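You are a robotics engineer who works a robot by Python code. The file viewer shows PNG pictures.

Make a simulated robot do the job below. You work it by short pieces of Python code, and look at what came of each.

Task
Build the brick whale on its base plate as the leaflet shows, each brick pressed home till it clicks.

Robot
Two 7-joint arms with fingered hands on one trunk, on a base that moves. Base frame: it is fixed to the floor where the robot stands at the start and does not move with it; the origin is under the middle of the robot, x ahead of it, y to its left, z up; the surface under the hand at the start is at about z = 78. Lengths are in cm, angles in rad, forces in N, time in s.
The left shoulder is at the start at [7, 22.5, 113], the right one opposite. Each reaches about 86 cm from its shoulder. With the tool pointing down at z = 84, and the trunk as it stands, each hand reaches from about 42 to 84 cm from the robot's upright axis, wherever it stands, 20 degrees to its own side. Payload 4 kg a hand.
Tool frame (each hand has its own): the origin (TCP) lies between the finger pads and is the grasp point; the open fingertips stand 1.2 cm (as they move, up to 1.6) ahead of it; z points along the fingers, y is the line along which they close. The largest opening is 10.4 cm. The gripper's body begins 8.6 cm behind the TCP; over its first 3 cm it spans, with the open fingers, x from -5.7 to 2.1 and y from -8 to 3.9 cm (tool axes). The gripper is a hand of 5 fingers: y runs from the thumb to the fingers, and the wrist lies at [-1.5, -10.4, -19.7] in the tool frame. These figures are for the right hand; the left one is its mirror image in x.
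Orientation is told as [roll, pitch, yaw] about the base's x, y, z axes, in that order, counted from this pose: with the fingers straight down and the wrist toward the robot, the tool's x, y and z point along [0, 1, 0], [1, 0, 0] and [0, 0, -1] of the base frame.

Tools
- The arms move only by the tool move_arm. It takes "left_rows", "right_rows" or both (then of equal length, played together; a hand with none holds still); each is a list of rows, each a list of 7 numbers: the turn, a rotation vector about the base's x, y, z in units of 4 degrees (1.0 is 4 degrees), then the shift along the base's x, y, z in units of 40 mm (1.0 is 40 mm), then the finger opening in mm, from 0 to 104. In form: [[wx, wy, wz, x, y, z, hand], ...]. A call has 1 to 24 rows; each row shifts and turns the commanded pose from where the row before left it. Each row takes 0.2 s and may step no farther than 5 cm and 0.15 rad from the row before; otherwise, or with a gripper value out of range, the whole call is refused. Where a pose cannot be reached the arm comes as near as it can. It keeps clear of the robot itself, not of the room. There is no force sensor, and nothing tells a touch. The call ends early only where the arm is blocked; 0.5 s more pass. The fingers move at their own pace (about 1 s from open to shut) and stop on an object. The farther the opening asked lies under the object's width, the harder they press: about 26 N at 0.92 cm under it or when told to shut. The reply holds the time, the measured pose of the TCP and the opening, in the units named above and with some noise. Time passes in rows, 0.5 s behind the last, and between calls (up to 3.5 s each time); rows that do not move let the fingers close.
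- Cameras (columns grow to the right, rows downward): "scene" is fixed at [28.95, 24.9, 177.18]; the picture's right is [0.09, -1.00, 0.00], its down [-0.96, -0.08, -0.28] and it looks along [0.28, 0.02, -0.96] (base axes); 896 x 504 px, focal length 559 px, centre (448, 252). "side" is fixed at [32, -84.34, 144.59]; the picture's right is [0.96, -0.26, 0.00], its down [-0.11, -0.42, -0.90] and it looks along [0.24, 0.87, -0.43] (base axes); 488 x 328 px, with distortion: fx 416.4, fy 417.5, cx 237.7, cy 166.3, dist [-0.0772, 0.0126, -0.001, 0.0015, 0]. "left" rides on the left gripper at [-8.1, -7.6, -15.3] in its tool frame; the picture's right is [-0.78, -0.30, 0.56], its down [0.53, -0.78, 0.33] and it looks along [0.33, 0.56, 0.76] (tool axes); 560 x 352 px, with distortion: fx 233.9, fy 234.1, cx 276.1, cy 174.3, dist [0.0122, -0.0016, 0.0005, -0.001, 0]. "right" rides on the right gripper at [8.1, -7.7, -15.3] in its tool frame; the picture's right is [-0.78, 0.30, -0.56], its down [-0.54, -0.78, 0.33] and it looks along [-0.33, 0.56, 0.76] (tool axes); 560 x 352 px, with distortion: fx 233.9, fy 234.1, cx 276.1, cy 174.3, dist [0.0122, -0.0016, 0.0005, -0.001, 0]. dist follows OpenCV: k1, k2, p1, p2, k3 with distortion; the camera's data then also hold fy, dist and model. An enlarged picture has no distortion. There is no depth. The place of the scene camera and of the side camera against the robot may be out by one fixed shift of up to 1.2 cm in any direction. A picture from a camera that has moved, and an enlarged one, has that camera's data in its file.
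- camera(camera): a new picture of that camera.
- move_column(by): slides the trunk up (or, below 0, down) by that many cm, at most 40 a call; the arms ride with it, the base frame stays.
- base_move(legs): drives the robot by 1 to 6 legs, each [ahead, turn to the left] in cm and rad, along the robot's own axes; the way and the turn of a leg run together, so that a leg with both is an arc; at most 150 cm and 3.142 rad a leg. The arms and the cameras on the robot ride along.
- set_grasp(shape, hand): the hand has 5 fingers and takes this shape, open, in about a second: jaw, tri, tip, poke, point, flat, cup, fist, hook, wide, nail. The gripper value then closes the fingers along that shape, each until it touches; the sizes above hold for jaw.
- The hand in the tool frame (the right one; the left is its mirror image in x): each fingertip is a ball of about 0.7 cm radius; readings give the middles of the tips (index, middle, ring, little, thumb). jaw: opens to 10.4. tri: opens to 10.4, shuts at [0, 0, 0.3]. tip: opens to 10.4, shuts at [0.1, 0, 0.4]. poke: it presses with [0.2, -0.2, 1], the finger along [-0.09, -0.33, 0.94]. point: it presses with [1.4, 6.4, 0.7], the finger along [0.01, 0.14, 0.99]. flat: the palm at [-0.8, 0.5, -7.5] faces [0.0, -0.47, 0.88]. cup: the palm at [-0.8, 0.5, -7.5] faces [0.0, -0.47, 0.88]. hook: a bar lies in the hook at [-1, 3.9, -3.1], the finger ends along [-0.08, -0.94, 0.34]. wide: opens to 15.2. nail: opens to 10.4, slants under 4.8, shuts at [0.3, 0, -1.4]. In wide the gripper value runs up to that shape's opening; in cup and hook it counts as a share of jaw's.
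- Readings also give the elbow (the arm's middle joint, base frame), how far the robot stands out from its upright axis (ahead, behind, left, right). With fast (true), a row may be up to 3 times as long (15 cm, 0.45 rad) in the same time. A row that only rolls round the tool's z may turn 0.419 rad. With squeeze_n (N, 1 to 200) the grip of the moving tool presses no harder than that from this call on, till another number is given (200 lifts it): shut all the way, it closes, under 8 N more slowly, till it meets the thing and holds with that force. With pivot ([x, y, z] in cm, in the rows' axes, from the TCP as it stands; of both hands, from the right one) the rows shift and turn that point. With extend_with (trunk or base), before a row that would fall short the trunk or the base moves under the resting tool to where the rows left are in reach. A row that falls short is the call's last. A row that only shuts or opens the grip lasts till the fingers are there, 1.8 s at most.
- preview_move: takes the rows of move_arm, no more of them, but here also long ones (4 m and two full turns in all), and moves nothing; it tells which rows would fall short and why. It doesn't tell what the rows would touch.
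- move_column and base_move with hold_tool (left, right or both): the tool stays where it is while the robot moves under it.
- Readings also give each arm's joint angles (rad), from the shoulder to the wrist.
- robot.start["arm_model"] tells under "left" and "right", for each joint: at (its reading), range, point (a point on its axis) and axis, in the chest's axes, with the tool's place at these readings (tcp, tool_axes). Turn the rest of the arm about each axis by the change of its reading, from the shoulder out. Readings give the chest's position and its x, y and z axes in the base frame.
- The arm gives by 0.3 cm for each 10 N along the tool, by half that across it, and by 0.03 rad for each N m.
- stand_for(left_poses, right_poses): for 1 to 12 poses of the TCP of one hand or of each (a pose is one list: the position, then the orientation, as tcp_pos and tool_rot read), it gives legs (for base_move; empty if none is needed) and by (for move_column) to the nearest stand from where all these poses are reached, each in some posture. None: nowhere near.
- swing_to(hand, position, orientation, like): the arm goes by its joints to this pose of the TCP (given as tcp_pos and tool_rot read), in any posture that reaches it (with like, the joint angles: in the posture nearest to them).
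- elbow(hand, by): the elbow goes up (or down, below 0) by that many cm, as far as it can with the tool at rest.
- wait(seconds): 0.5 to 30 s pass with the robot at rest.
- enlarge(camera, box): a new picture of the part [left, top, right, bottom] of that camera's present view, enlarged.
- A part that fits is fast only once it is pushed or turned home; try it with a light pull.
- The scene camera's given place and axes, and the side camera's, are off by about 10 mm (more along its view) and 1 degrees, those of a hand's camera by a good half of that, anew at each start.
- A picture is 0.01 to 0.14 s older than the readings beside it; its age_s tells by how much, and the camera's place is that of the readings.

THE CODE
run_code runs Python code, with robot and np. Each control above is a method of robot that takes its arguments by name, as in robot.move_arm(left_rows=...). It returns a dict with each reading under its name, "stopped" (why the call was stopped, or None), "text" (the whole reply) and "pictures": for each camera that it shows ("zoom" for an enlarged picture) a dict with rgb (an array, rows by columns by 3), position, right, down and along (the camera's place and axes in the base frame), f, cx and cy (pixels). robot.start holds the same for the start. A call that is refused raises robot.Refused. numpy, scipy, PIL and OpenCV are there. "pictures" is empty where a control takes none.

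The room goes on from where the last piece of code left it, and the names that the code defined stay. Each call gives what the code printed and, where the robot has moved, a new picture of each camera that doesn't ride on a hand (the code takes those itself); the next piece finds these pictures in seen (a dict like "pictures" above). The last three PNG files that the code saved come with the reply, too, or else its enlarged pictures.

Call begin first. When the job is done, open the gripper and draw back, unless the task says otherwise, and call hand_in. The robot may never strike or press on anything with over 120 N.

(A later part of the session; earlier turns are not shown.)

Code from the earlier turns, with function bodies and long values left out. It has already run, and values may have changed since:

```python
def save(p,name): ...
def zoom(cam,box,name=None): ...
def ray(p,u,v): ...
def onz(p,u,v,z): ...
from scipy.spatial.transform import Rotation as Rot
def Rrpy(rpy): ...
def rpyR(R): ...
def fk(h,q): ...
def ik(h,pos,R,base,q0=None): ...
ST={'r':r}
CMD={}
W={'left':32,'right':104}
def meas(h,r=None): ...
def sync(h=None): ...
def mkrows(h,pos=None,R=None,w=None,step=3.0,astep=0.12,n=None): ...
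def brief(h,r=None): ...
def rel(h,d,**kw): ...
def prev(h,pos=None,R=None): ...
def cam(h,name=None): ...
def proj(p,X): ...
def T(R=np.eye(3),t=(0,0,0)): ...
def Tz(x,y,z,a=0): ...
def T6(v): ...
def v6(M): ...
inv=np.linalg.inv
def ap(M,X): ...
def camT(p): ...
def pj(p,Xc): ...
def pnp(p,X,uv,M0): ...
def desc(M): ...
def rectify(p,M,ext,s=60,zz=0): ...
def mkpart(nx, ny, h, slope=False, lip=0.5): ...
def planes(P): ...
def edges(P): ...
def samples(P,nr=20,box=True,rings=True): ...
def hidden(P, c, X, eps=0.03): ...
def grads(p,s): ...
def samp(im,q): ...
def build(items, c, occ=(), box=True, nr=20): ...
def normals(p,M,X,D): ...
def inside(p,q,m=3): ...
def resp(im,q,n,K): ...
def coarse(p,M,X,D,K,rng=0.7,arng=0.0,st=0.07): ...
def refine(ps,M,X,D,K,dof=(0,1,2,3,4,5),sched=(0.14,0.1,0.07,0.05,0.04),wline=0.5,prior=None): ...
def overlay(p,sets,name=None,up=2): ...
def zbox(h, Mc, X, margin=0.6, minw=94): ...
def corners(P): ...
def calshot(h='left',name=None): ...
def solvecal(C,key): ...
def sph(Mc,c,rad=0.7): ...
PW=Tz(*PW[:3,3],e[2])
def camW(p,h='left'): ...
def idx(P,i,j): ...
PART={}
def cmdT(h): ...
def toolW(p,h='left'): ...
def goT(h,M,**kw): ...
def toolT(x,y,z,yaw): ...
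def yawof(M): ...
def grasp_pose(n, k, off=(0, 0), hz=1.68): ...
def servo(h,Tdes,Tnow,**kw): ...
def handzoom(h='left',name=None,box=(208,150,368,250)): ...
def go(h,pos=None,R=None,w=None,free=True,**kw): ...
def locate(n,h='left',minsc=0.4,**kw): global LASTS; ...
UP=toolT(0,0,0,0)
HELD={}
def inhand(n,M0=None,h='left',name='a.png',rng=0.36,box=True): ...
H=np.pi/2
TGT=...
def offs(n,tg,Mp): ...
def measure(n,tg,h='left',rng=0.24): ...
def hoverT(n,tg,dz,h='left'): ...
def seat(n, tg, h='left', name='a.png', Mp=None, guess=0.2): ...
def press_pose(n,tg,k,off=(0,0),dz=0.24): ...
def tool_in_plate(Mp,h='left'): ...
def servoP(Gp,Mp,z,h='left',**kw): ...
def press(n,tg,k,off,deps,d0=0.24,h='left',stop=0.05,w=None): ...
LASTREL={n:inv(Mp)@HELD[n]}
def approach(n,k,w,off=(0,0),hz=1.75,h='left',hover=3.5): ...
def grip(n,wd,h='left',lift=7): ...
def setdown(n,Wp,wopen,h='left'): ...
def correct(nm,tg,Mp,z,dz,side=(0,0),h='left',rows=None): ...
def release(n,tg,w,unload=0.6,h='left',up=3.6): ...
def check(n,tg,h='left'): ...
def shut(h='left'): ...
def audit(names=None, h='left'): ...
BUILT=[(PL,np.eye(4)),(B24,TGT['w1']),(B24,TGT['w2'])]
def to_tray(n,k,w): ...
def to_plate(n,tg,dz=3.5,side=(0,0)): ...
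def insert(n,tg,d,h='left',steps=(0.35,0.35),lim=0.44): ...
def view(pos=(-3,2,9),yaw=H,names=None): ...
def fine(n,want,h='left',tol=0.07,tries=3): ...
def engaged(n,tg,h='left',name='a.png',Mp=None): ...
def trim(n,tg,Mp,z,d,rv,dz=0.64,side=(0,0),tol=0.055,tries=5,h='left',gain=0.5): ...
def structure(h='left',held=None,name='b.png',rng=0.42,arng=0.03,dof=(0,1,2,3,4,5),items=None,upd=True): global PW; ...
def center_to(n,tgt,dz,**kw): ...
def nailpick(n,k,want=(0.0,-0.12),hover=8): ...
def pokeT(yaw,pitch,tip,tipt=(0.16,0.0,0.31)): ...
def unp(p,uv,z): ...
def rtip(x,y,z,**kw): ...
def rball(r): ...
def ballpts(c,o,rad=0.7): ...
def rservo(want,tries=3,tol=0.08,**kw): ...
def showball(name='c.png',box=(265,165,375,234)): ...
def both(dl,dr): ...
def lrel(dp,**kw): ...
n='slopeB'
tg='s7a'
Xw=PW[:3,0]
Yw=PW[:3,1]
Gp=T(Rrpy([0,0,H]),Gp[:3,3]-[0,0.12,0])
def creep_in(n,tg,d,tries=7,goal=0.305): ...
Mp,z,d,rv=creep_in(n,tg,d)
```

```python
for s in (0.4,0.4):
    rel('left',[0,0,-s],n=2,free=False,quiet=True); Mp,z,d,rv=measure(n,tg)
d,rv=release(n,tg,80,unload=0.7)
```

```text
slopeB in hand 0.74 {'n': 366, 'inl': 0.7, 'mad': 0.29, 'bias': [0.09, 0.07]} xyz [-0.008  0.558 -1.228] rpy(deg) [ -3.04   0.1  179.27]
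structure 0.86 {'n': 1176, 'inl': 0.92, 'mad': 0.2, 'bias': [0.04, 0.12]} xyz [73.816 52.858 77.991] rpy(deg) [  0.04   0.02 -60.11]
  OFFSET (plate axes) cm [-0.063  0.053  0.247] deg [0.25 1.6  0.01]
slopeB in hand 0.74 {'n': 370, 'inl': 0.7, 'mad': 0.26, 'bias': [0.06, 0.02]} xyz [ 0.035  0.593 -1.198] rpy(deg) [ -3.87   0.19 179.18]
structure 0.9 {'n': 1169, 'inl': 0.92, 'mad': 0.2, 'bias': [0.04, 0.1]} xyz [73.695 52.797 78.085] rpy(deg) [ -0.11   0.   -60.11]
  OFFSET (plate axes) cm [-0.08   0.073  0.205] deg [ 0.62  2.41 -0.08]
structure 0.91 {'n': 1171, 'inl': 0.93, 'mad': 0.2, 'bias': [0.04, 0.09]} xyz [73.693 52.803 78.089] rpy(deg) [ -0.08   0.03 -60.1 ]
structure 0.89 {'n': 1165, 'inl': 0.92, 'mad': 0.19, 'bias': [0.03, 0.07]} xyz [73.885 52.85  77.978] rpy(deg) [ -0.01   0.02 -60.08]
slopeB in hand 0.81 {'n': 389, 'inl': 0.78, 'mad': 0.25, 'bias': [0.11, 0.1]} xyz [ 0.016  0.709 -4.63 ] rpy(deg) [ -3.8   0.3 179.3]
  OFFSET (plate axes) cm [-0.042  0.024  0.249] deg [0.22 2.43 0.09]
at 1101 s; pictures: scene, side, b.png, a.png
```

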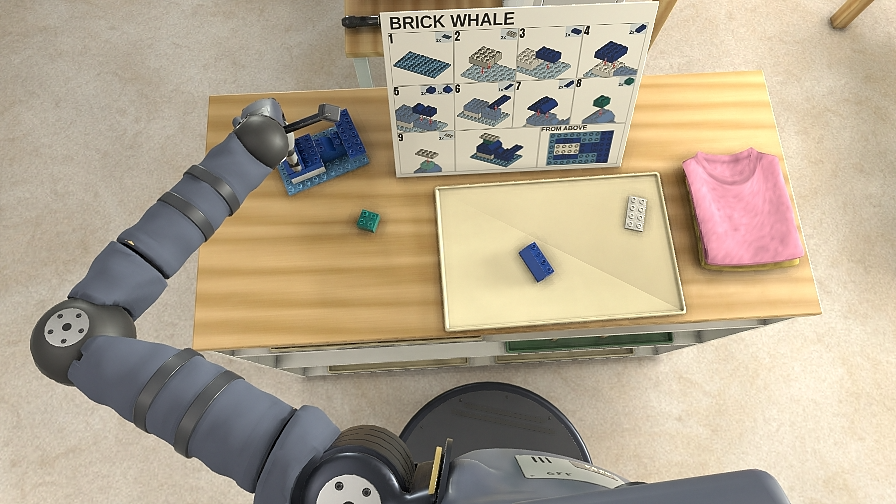

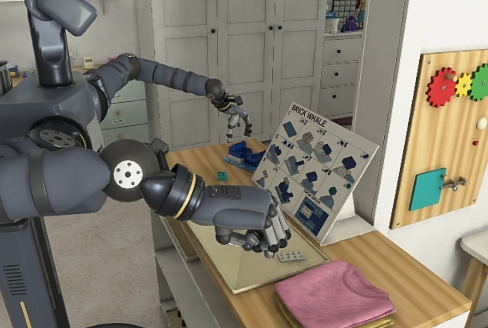

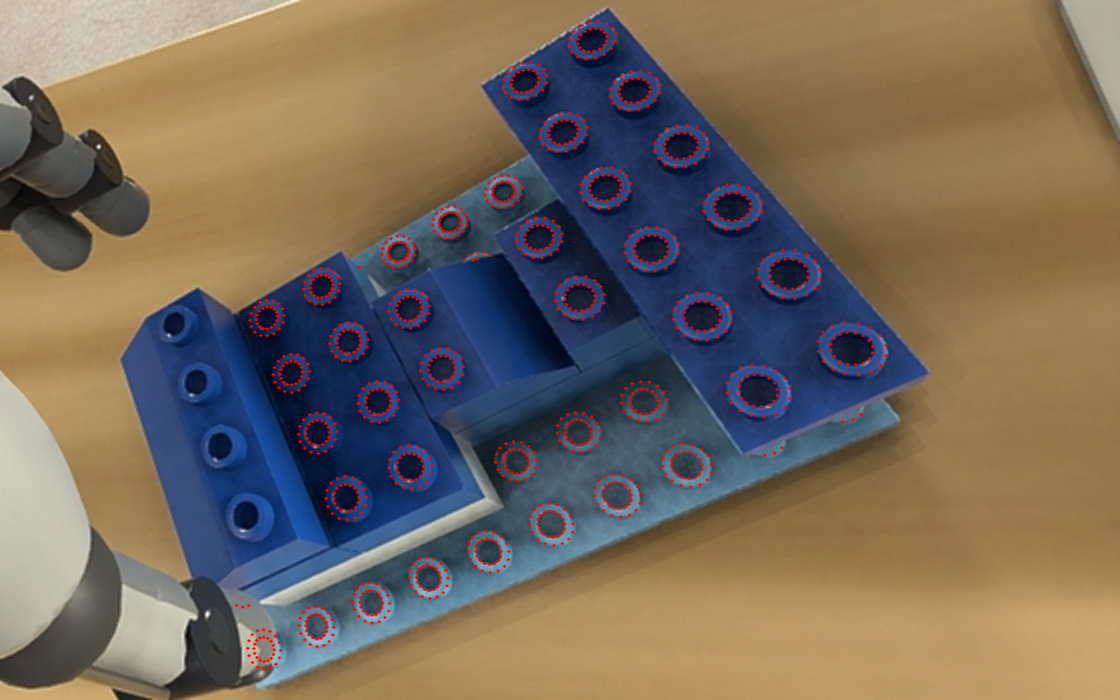

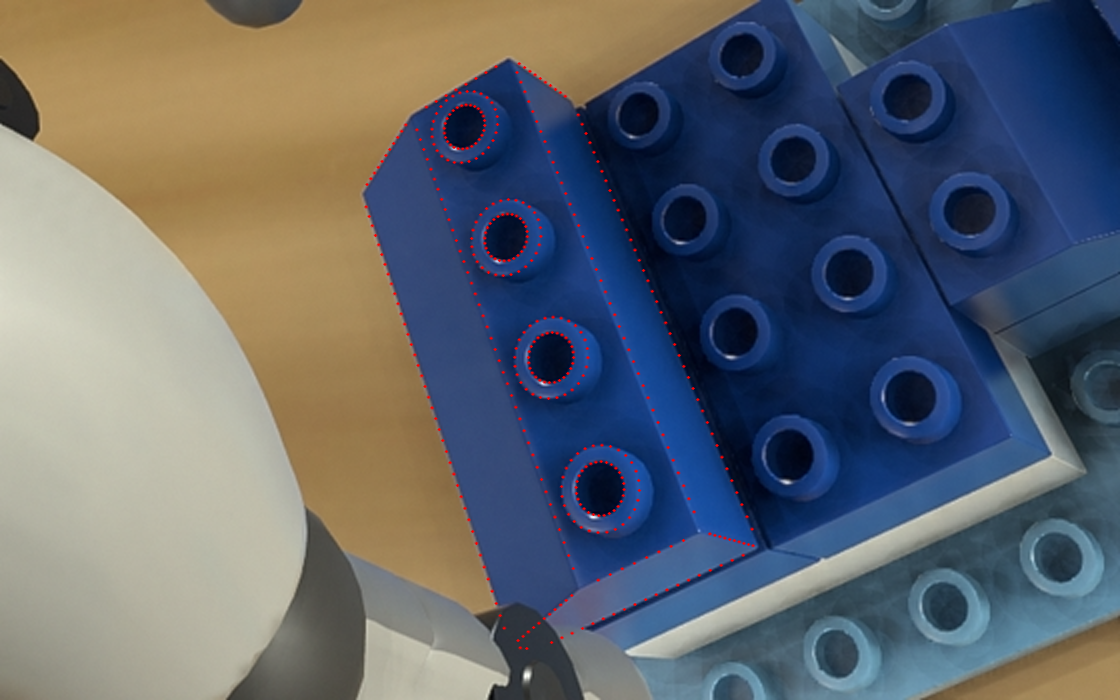

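```python
rel('left',[0,0,2.5],quiet=True); go('left',w=0,quiet=True)
Gp=press_pose(n,tg,1,(0.0,-0.25),0.24)
goT('left',PW@Tz(0,0,3.0)@Gp,quiet=True); r=robot.wait(seconds=0.7); print(r['left_fingertips'])
d,rv=check(n,tg)
Mp,z=structure('left',held=n); servoP(Tz(0,0,0.8)@Gp,Mp,z,step=0.8,quiet=True); r=robot.wait(seconds=0.5)
d,rv=check(n,tg); Mp,z=structure('left',held=n)
Tp=inv(TGT[tg])@tool_in_plate(Mp); print('tips in part',ap(Tp,np.array(r['left_fingertips']))[[0,1,4]])
```

```text
[[-0.94, 0.03, 0.24], [1.06, -0.06, 0.16], [2.53, -0.38, -6.57], [3.73, -0.65, -7.12], [-0.11, 0.28, 0.02]]
structure 0.77 {'n': 1274, 'inl': 0.86, 'mad': 0.21, 'bias': [0.24, -0.01]} xyz [73.795 52.786 78.131] rpy(deg) [  0.01   0.31 -59.95]
slopeB in hand 0.61 {'n': 375, 'inl': 0.79, 'mad': 0.25, 'bias': [0.08, 0.13]} xyz [ 0.179 -0.172 -6.339] rpy(deg) [ -1.97   0.26 -89.86]
  OFFSET (plate axes) cm [0.028 0.038 0.196] deg [0.32 1.47 0.19]
structure 0.81 {'n': 1262, 'inl': 0.86, 'mad': 0.21, 'bias': [0.24, -0.02]} xyz [73.791 52.787 78.135] rpy(deg) [  0.04   0.36 -59.93]
structure 0.75 {'n': 1204, 'inl': 0.8, 'mad': 0.23, 'bias': [0.27, -0.0]} xyz [73.764 52.787 78.066] rpy(deg) [ -0.05   0.29 -60.04]
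slopeB in hand 0.2 {'n': 289, 'inl': 0.55, 'mad': 0.38, 'bias': [0.1, 0.23]} xyz [ 0.372  0.097 -4.248] rpy(deg) [ -1.43   0.05 -89.74]
  OFFSET (plate axes) cm [0.04  0.059 0.159] deg [0.31 1.35 0.31]
structure 0.78 {'n': 1204, 'inl': 0.81, 'mad': 0.22, 'bias': [0.26, -0.01]} xyz [73.762 52.787 78.061] rpy(deg) [ -0.05   0.29 -60.03]
tips in part [[ 0.994 -0.305  4.167]
 [-1.005 -0.397  4.256]
 [ 0.165 -0.056  4.391]]
at 1111 s; pictures: scene, side, a.png, b.png
```

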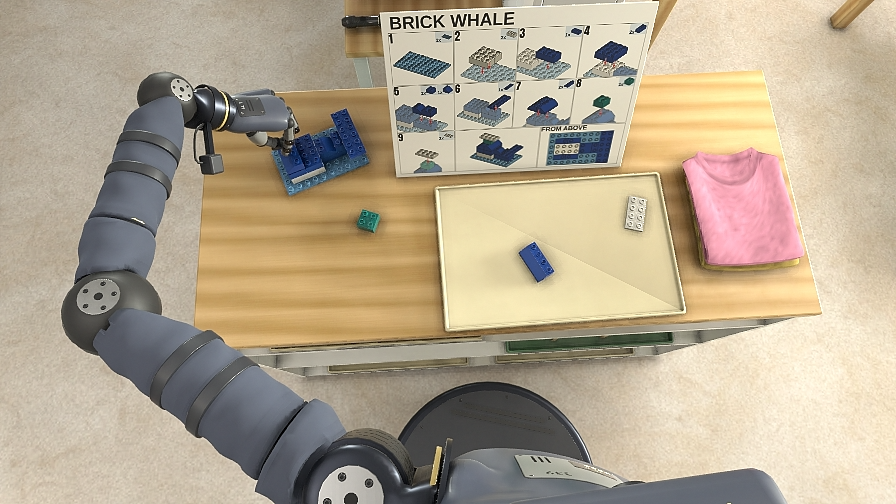

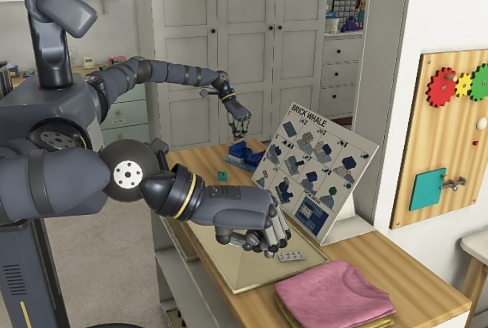

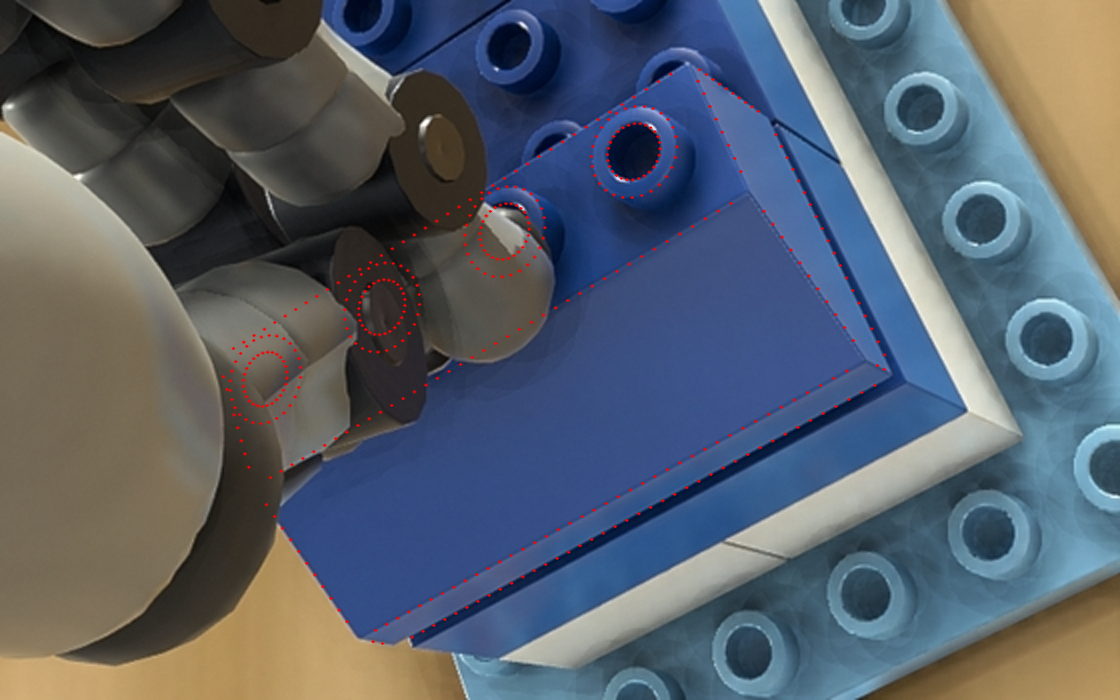

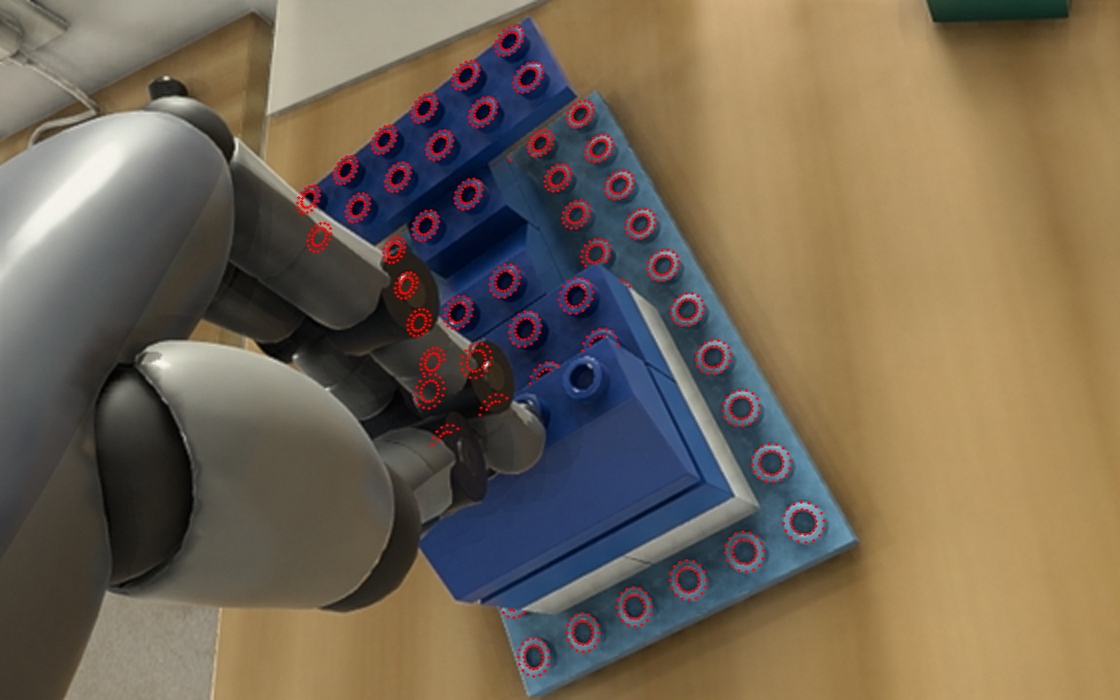

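```python
def press2(n,tg,k,off,deps,lat=(0,0),d0=0.24,h='left',stop=0.05):
    Mp,z=structure(h,held=n); Gp=press_pose(n,tg,k,off,d0-0.2)
    servoP(Tz(0,0,0.5)@Gp,Mp,z,h,n=3,quiet=True); robot.wait(seconds=0.5)
    for i in range(3):
        Mp,z=structure(h,held=n); e=(Gp[:3,3]+[0,0,0.3])-tool_in_plate(Mp)[:3,3]; print('err',e)
        if np.abs(e[:2]).max()<0.08 and abs(e[2])<0.15: break
        rel(h,PW[:3,:3]@e*0.8,n=1,quiet=True); robot.wait(seconds=0.5)
    c0=CMD[h][0].copy()+[0,0,e[2]-0.3]; L=PW[:3,0]*lat[0]+PW[:3,1]*lat[1]
    for dep in deps:
        r=go(h,c0+[0,0,-dep]+L*dep,n=3,free=False,quiet=True); ST['r']=r=robot.wait(seconds=0.5)
        Mp,z=structure(h,held=n); HELD[n]=Mp@LASTREL[n]; inhand(n,h=h,rng=0.12); d,rv=offs(n,tg,Mp); LASTREL[n]=inv(Mp)@HELD[n]
        Tp=inv(TGT[tg])@tool_in_plate(Mp); print('dep',dep,'tool',Tp[:3,3],'tips',ap(Tp,np.array(r['left_fingertips']))[[0,1,4]].round(2).tolist())
        if d[2]<stop and np.abs(rv[:2]).max()<0.8: break
    go(h,c0+[0,0,0.3],step=0.8,quiet=True,free=False); go(h,c0+[0,0,2.5],step=1.2,quiet=True); robot.wait(seconds=0.5); p=cam(h); HELD[n]=inv(camW(p,h))@PW@LASTREL[n]
press2(n,tg,1,(0.0,0.42),[1.0,1.6,2.1,2.5],lat=(-0.1,0),stop=-0.02)
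d,rv=check(n,tg)
```

```text
structure 0.78 {'n': 1208, 'inl': 0.81, 'mad': 0.23, 'bias': [0.26, -0.02]} xyz [73.762 52.788 78.062] rpy(deg) [ -0.05   0.28 -60.03]
structure 0.67 {'n': 1128, 'inl': 0.74, 'mad': 0.21, 'bias': [0.24, -0.01]} xyz [73.706 52.751 78.052] rpy(deg) [ -0.01   0.29 -59.97]
err [-0.085 -0.041 -0.31 ]
structure 0.71 {'n': 1142, 'inl': 0.76, 'mad': 0.23, 'bias': [0.26, -0.01]} xyz [73.763 52.831 78.141] rpy(deg) [ -0.02   0.25 -60.03]
err [ 0.048 -0.006 -0.096]
structure 0.68 {'n': 1140, 'inl': 0.72, 'mad': 0.22, 'bias': [0.28, -0.01]} xyz [73.701 52.736 78.111] rpy(deg) [ -0.09   0.29 -60.13]
slopeB in hand 0.31 {'n': 238, 'inl': 0.41, 'mad': 0.39, 'bias': [-0.1, -0.07]} xyz [-0.559  0.151 -3.534] rpy(deg) [ -6.4    1.26 -89.97]
  OFFSET (plate axes) cm [ 0.062  0.071 -0.05 ] deg [1.29 6.02 0.29]
dep 1.0 tool [0.081 0.598 3.488] tips [[0.9, 0.48, 3.33], [-0.98, 0.54, 3.33], [0.19, 0.88, 3.47]]
structure 0.74 {'n': 1167, 'inl': 0.78, 'mad': 0.22, 'bias': [0.25, -0.01]} xyz [73.721 52.752 78.113] rpy(deg) [ -0.06   0.43 -60.01]
slopeB in hand 0.32 {'n': 269, 'inl': 0.53, 'mad': 0.39, 'bias': [0.11, 0.27]} xyz [-0.719  0.109 -3.301] rpy(deg) [ -5.89   0.66 -90.09]
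  OFFSET (plate axes) cm [0.024 0.044 0.086] deg [0.9  5.18 0.16]
dep 1.6 tool [0.077 0.703 3.395] tips [[0.99, 0.5, 3.2], [-0.98, 0.64, 3.24], [0.19, 0.98, 3.38]]
structure 0.73 {'n': 1153, 'inl': 0.79, 'mad': 0.23, 'bias': [0.26, -0.02]} xyz [73.687 52.627 78.063] rpy(deg) [ -0.07   0.42 -60.03]
slopeB in hand 0.32 {'n': 260, 'inl': 0.46, 'mad': 0.43, 'bias': [-0.13, 0.14]} xyz [-0.787  0.12  -3.385] rpy(deg) [ -6.77  -0.71 -90.2 ]
  OFFSET (plate axes) cm [ 0.044  0.049 -0.044] deg [-0.27  5.92  0.01]
dep 2.1 tool [0.094 0.781 3.352] tips [[0.92, 0.59, 3.15], [-0.97, 0.72, 3.2], [0.06, 0.99, 3.35]]
structure 0.72 {'n': 1166, 'inl': 0.77, 'mad': 0.24, 'bias': [0.25, -0.01]} xyz [73.775 52.796 78.139] rpy(deg) [  0.     0.35 -60.01]
slopeB in hand 0.33 {'n': 189, 'inl': 0.32, 'mad': 0.45, 'bias': [0.11, 0.07]} xyz [-0.435  0.272 -3.746] rpy(deg) [ -1.15  -0.46 -91.26]
  OFFSET (plate axes) cm [ 0.467  0.186 -0.427] deg [ 0.03  0.2  -1.01]
dep 2.5 tool [0.116 0.84  3.323] tips [[0.91, 0.51, 3.22], [-0.94, 0.78, 3.17], [0.09, 1.05, 3.33]]
structure 0.74 {'n': 1193, 'inl': 0.78, 'mad': 0.2, 'bias': [0.22, -0.01]} xyz [73.551 52.892 78.164] rpy(deg) [ -0.14   0.31 -60.  ]
slopeB in hand 0.72 {'n': 395, 'inl': 0.82, 'mad': 0.31, 'bias': [0.1, 0.27]} xyz [-0.462  0.005 -5.847] rpy(deg) [ -4.93   0.41 -89.85]
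  OFFSET (plate axes) cm [0.006 0.034 0.062] deg [0.29 5.11 0.19]
at 1121 s; pictures: scene, side, b.png, a.png
```

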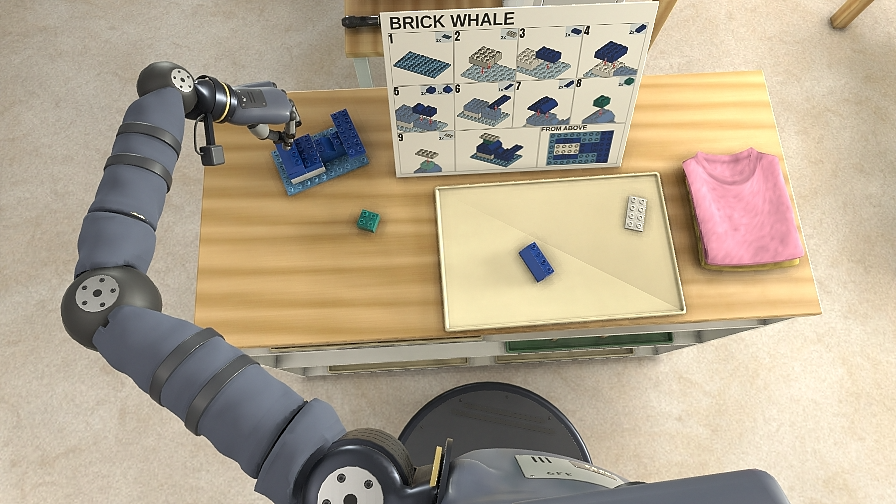

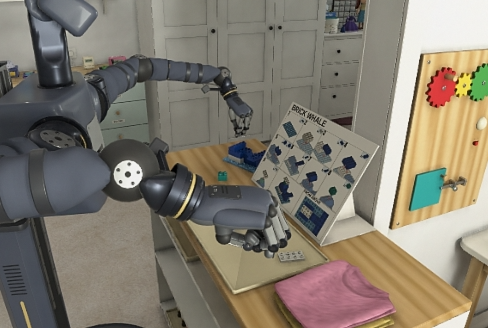

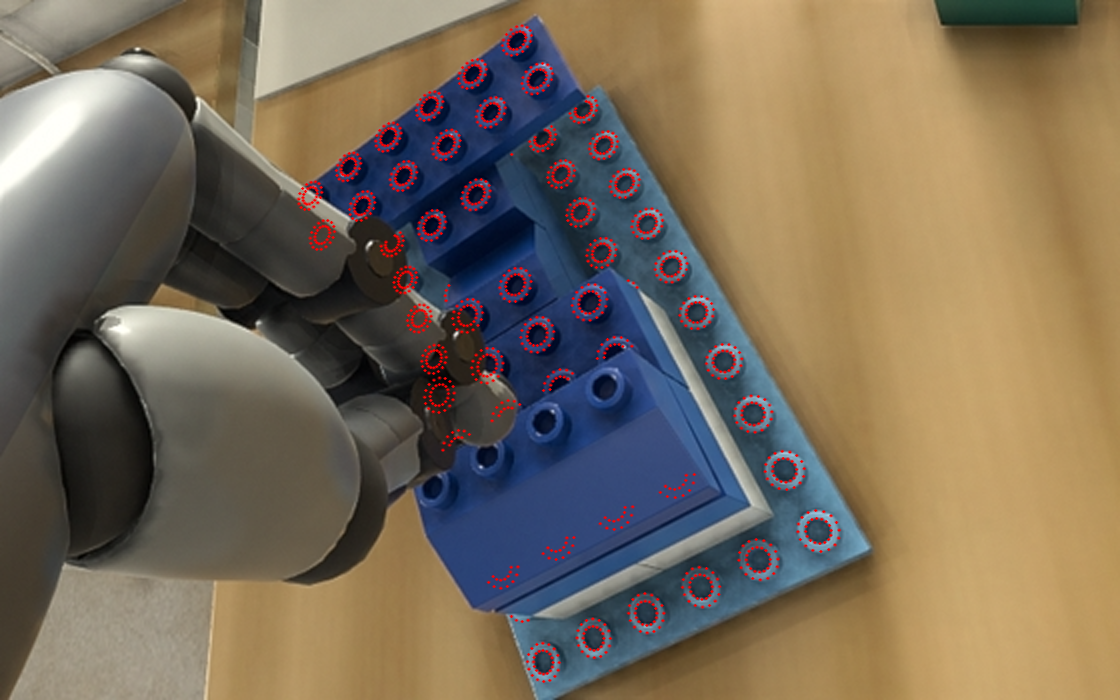

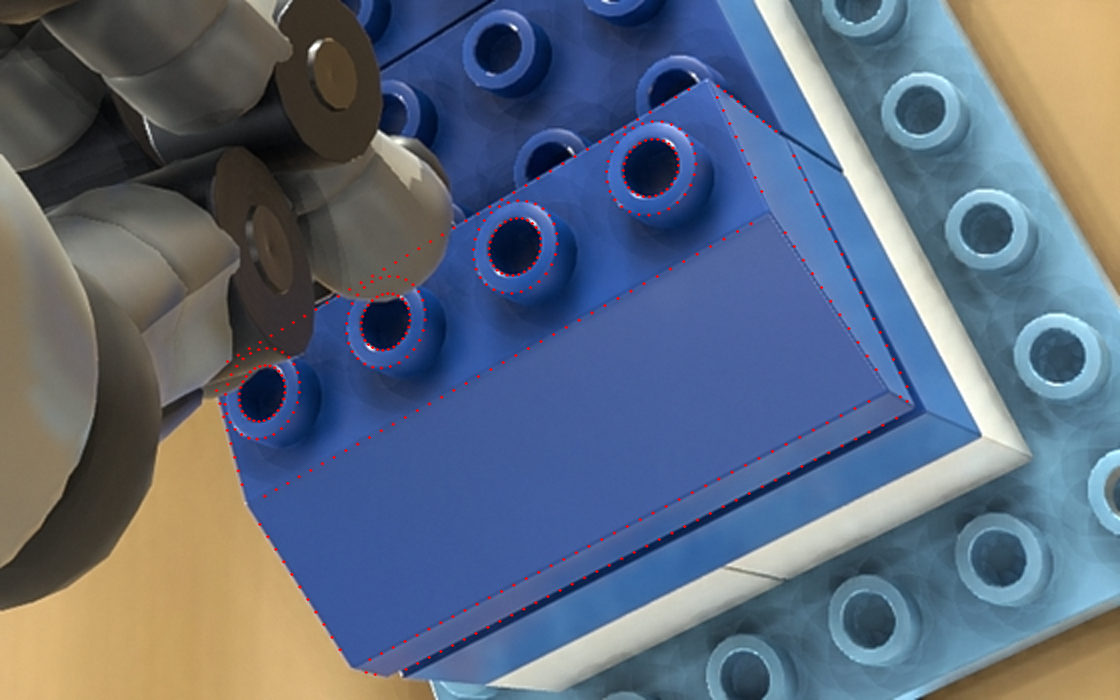

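```python
press2(n,tg,1,(0.0,-1.3),[0.6,1.1,1.5,1.9],lat=(0,0),d0=-1.05,stop=0.05)
d,rv=check(n,tg)
```

```text
structure 0.76 {'n': 1197, 'inl': 0.8, 'mad': 0.21, 'bias': [0.23, -0.0]} xyz [73.548 52.891 78.163] rpy(deg) [ -0.18   0.31 -60.01]
structure 0.61 {'n': 1141, 'inl': 0.67, 'mad': 0.28, 'bias': [0.34, -0.03]} xyz [73.609 52.866 78.139] rpy(deg) [  0.08   0.36 -59.88]
err [-0.057  0.011 -0.181]
structure 0.58 {'n': 1124, 'inl': 0.65, 'mad': 0.29, 'bias': [0.34, -0.04]} xyz [73.715 52.9   78.112] rpy(deg) [  0.06   0.44 -59.94]
err [ 0.008  0.023 -0.005]
structure 0.56 {'n': 1147, 'inl': 0.65, 'mad': 0.3, 'bias': [0.36, -0.02]} xyz [73.75  52.482 77.977] rpy(deg) [  0.03   0.35 -60.1 ]
slopeB in hand 0.26 {'n': 170, 'inl': 0.31, 'mad': 0.46, 'bias': [0.09, 0.17]} xyz [ 1.662  0.073 -1.97 ] rpy(deg) [ -4.19   0.34 -86.07]
  OFFSET (plate axes) cm [-0.065 -0.011  0.008] deg [0.02 4.23 4.06]
dep 0.6 tool [ 0.081 -1.726  1.979] tips [[1.01, -1.86, 1.75], [-0.84, -1.94, 1.93], [0.16, -1.45, 1.97]]
structure 0.77 {'n': 1194, 'inl': 0.81, 'mad': 0.27, 'bias': [0.35, -0.02]} xyz [73.912 52.496 78.091] rpy(deg) [  0.04   0.28 -59.97]
slopeB in hand 0.28 {'n': 164, 'inl': 0.3, 'mad': 0.48, 'bias': [-0.01, 0.11]} xyz [ 1.611  0.068 -1.751] rpy(deg) [ -6.22   0.93 -83.78]
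  OFFSET (plate axes) cm [-0.241 -0.04   0.087] deg [0.56 6.08 6.36]
dep 1.1 tool [ 0.111 -1.858  1.834] tips [[1.04, -2.0, 1.6], [-0.88, -2.11, 1.73], [0.19, -1.58, 1.82]]
structure 0.39 {'n': 827, 'inl': 0.51, 'mad': 0.33, 'bias': [0.34, -0.01]} xyz [73.775 52.909 78.056] rpy(deg) [  0.12   0.44 -60.25]
slopeB in hand 0.06 {'n': 103, 'inl': 0.17, 'mad': 0.66, 'bias': [-0.36, 0.06]} xyz [ 1.054  1.061 -1.413] rpy(deg) [-14.76  15.01 -76.27]
  OFFSET (plate axes) cm [-0.288  0.821 -0.37 ] deg [12.85 16.42 15.78]
dep 1.5 tool [ 0.24  -1.337  1.047] tips [[1.11, -1.2, 0.68], [-0.62, -1.66, 0.94], [0.34, -1.19, 1.12]]
structure 0.16 {'n': 532, 'inl': 0.24, 'mad': 0.66, 'bias': [0.16, -0.11]} xyz [73.661 52.692 77.845] rpy(deg) [  0.06  -0.44 -59.98]
Traceback (most recent call last):
  File "code144", line 1, in <module>
    press2(n,tg,1,(0.0,-1.3),[0.6,1.1,1.5,1.9],lat=(0,0),d0=-1.05,stop=0.05)
    ~~~~~~^^^^^^^^^^^^^^^^^^^^^^^^^^^^^^^^^^^^^^^^^^^^^^^^^^^^^^^^^^^^^^^^^^
  File "code143", line 11, in press2
    Mp,z=structure(h,held=n); HELD[n]=Mp@LASTREL[n]; inhand(n,h=h,rng=0.12); d,rv=offs(n,tg,Mp); LASTREL[n]=inv(Mp)@HELD[n]
         ~~~~~~~~~^^^^^^^^^^
  File "code73", line 16, in structure
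    if s<0.3 or info['inl']<0.4: raise RuntimeError('poor structure fit')
                                 ^^^^^^^^^^^^^^^^^^^^^^^^^^^^^^^^^^^^^^^^
RuntimeError: poor structure fit
at 1130 s; pictures: scene, side, a.png, b.png
```

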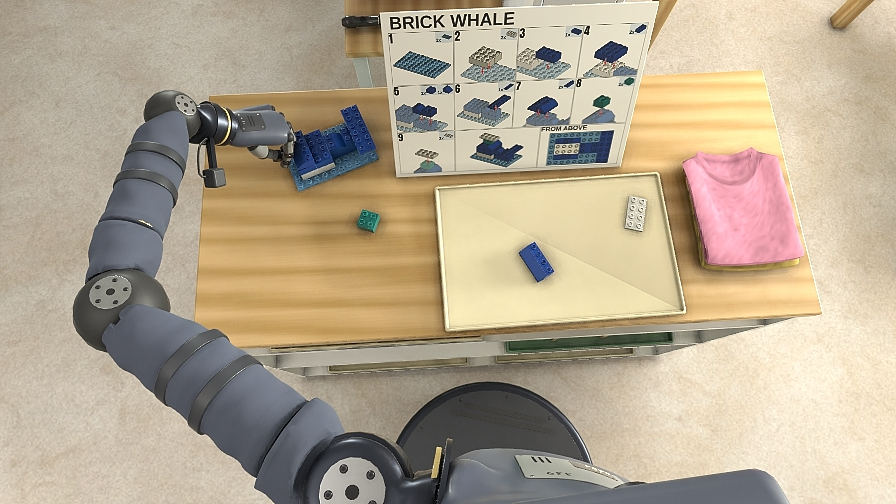

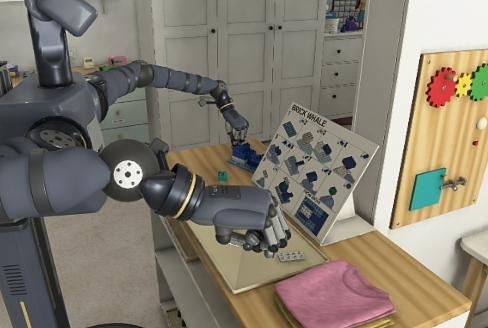

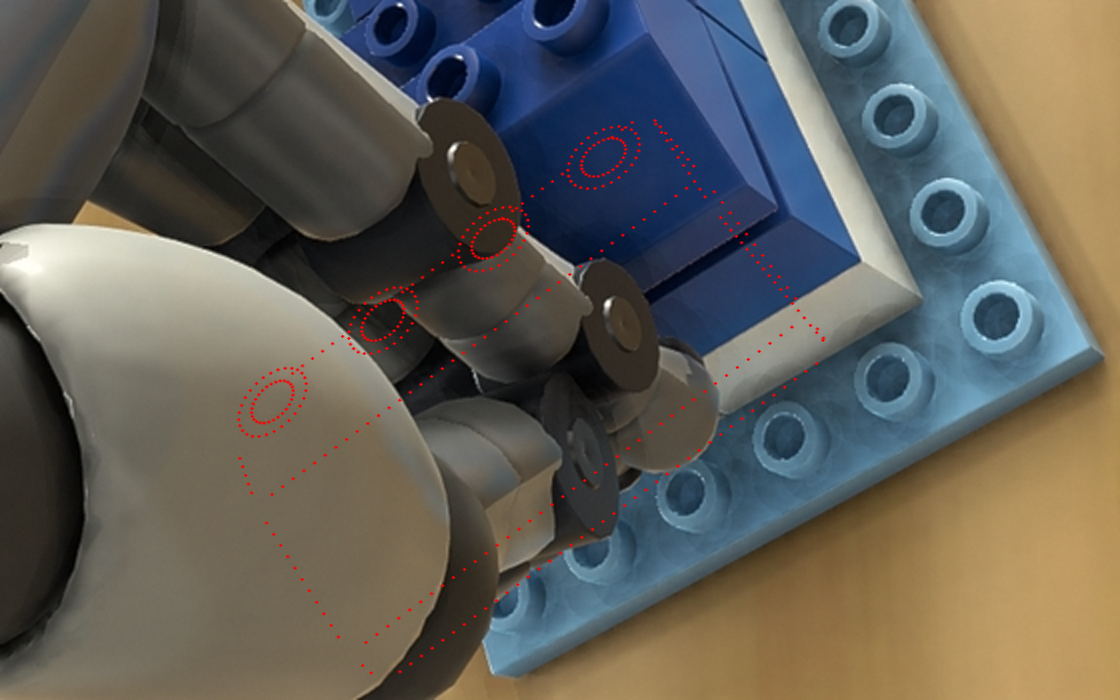

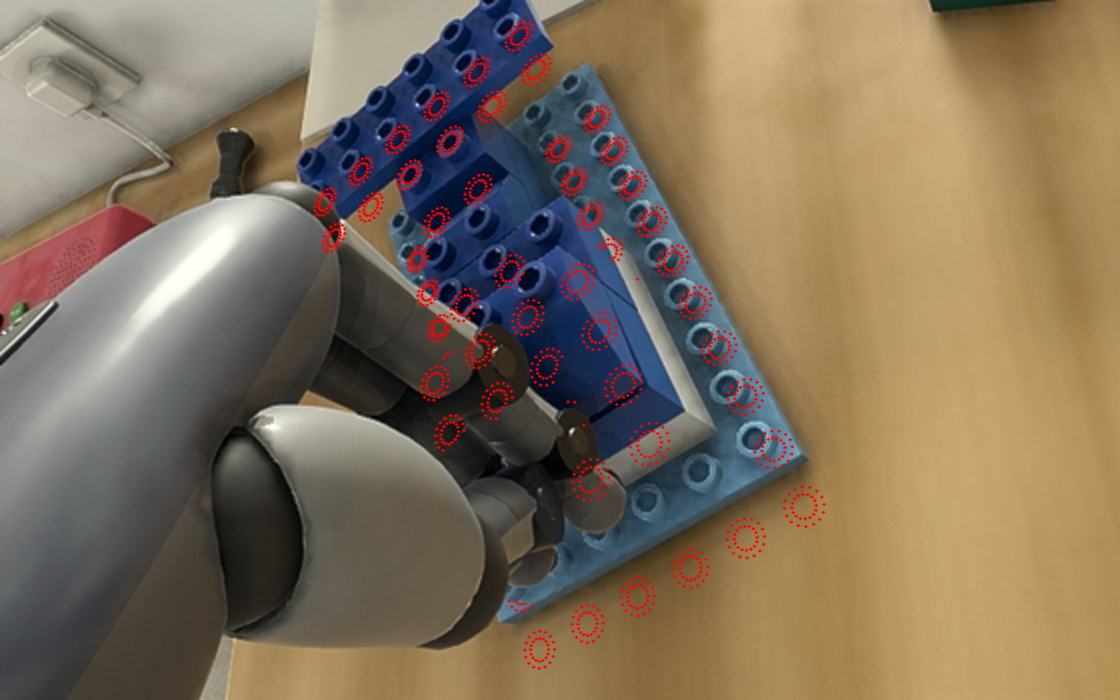

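```python
Xw,Yw=PW[:3,0],PW[:3,1]
rel('left',np.array([0,0,2.0])-0.3*Xw,step=0.7,quiet=True); rel('left',np.array([0,0,5.0])+2.5*Xw,step=1.5,quiet=True); robot.wait(seconds=0.5)
PW=PW@Tz(1.9,0,0); PW[2,3]=78.08
Mp,z=structure('left',rng=0.9,arng=0.09,items=BUILT+[(PART[n],TGT[tg])])
LASTREL[n]=Tz(0,0,0.1)@TGT[tg]@T(Rot.from_euler('x',np.radians(-5)).as_matrix(),[0,0,0])
d,rv=check(n,tg)
```

```text
structure 0.68 {'n': 1328, 'inl': 0.81, 'mad': 0.21, 'bias': [0.24, 0.01]} xyz [74.747 51.151 78.123] rpy(deg) [  0.08   0.37 -60.27]
structure 0.82 {'n': 1284, 'inl': 0.87, 'mad': 0.21, 'bias': [0.25, 0.01]} xyz [74.747 51.15  78.122] rpy(deg) [  0.08   0.37 -60.28]
slopeB in hand 0.48 {'n': 341, 'inl': 0.7, 'mad': 0.27, 'bias': [0.11, 0.18]} xyz [ 1.237  0.185 -7.405] rpy(deg) [ -4.44   0.86 -89.8 ]
  OFFSET (plate axes) cm [0.05  0.068 0.014] deg [0.66 4.59 0.44]
at 1133 s; pictures: scene, side, b.png, a.png
```

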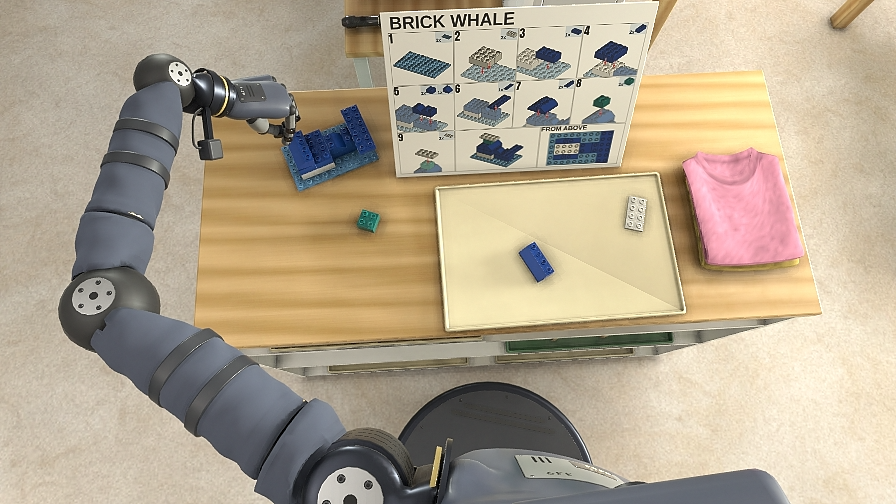

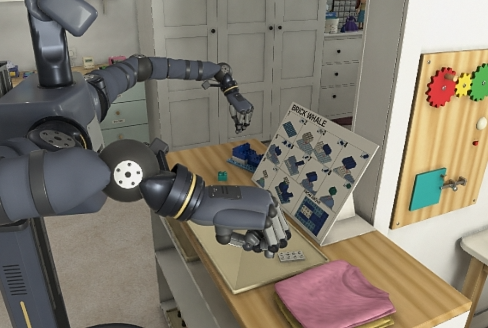

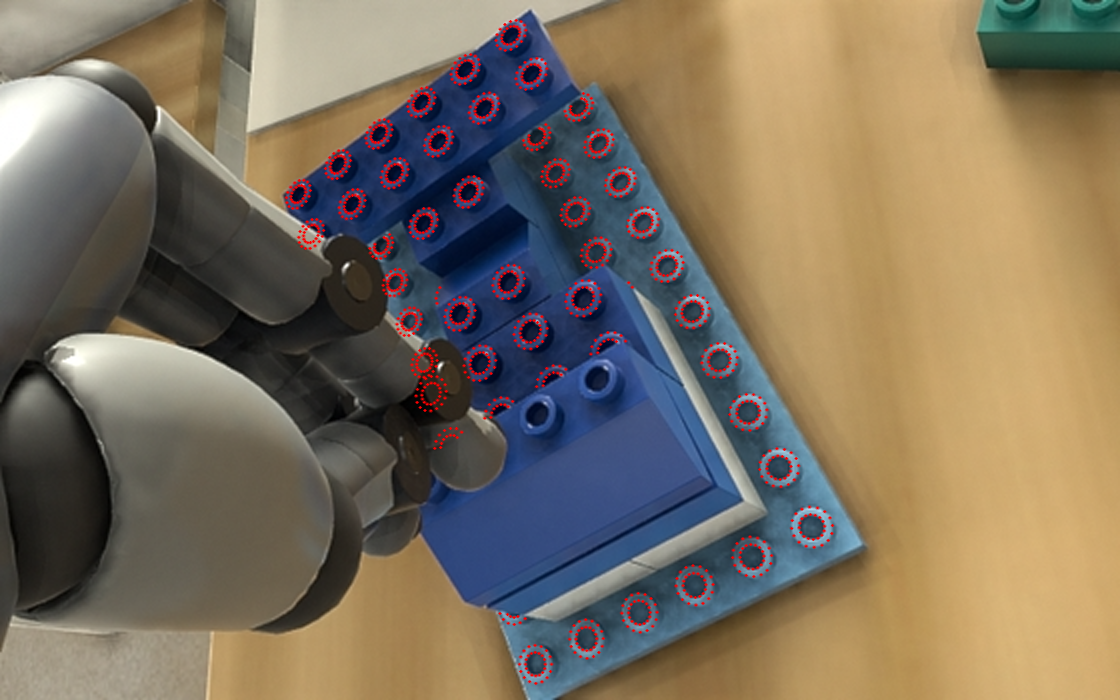

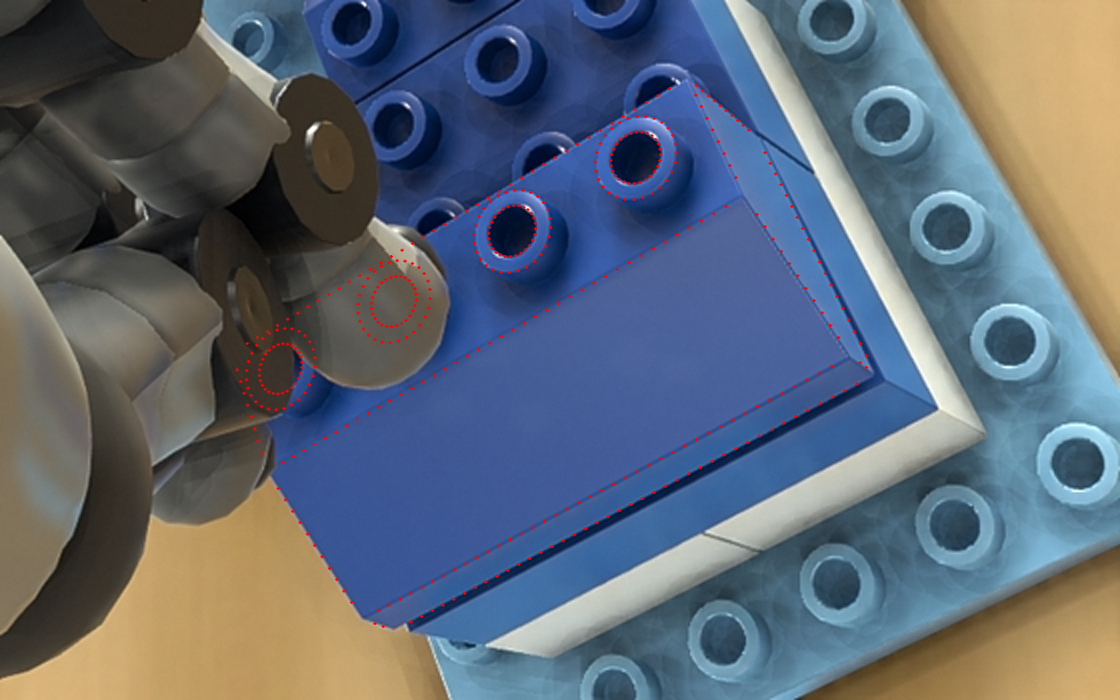

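```python
rel('left',[0,0,2.5],quiet=True)
r=robot.set_grasp(shape='tip',hand='left'); W['left']=104
Gp=TGT[tg]@toolT(0,-0.85,1.15,np.pi); Gp=Tz(0,-0.1,0)@Gp; print(desc(Gp@inv(UP)))
goT('left',PW@Tz(0,0,7)@Gp,w=80,quiet=True); goT('left',PW@Tz(0,0,3.5)@Gp,quiet=True,step=1.5); robot.wait(seconds=0.5)
d,rv=check(n,tg)
Mp,z=structure('left',held=n); servoP(Tz(0,0,1.4)@Gp,Mp,z,quiet=True,step=0.8); robot.wait(seconds=0.5)
def pservo(Gp,tol=0.08,tries=3):
    for i in range(tries):
        Mp,z=structure('left',held=n); e=Gp[:3,3]-tool_in_plate(Mp)[:3,3]; print('err',e)
        if np.abs(e[:2]).max()<tol and abs(e[2])<0.1: break
        rel('left',PW[:3,:3]@e*0.9,step=0.7,quiet=True); robot.wait(seconds=0.5)
pservo(Gp); d,rv=check(n,tg); print(robot.wait(seconds=0.5)['left_fingertips'])
```

```text
xyz [-5.65  -0.1    5.545] rpy(deg) [ 0.  0. 90.]
structure 0.89 {'n': 1195, 'inl': 0.94, 'mad': 0.19, 'bias': [0.02, 0.08]} xyz [74.828 51.31  78.051] rpy(deg) [ -0.07   0.05 -60.2 ]
slopeB in hand 0.87 {'n': 397, 'inl': 0.81, 'mad': 0.23, 'bias': [0.08, 0.2]} xyz [ 0.204 -0.665 -4.445] rpy(deg) [  -5.88    0.1  -179.75]
  OFFSET (plate axes) cm [-0.044  0.029  0.111] deg [0.27 5.93 0.07]
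structure 0.94 {'n': 1200, 'inl': 0.94, 'mad': 0.19, 'bias': [0.01, 0.09]} xyz [74.827 51.316 78.054] rpy(deg) [ -0.06   0.07 -60.19]
structure 0.79 {'n': 1253, 'inl': 0.82, 'mad': 0.2, 'bias': [0.02, 0.08]} xyz [74.872 51.162 78.004] rpy(deg) [  0.     0.02 -60.31]
err [ 0.094  0.054 -1.527]
structure 0.73 {'n': 1251, 'inl': 0.8, 'mad': 0.21, 'bias': [0.02, 0.08]} xyz [74.833 51.15  77.958] rpy(deg) [ -0.14   0.08 -60.39]
err [-0.101  0.109 -0.023]
structure 0.67 {'n': 1255, 'inl': 0.8, 'mad': 0.21, 'bias': [0.02, 0.09]} xyz [74.965 51.102 78.106] rpy(deg) [  0.02  -0.05 -60.29]
err [ 0.089  0.02  -0.117]
structure 0.87 {'n': 1186, 'inl': 0.91, 'mad': 0.2, 'bias': [0.05, 0.09]} xyz [74.9   51.058 78.028] rpy(deg) [ -0.09  -0.01 -60.37]
slopeB in hand 0.82 {'n': 401, 'inl': 0.8, 'mad': 0.27, 'bias': [0.13, 0.15]} xyz [ 0.187 -0.786 -1.039] rpy(deg) [ -5.94   0.18 179.7 ]
  OFFSET (plate axes) cm [-0.046  0.032  0.116] deg [0.32 6.03 0.03]
[[-0.02, 4.62, 0.41], [0.91, -0.42, -4.66], [2.49, -0.7, -5.51], [3.65, -0.78, -6.16], [-0.05, -4.78, 0.3]]
at 1145 s; pictures: scene, side, b.png, a.png
```

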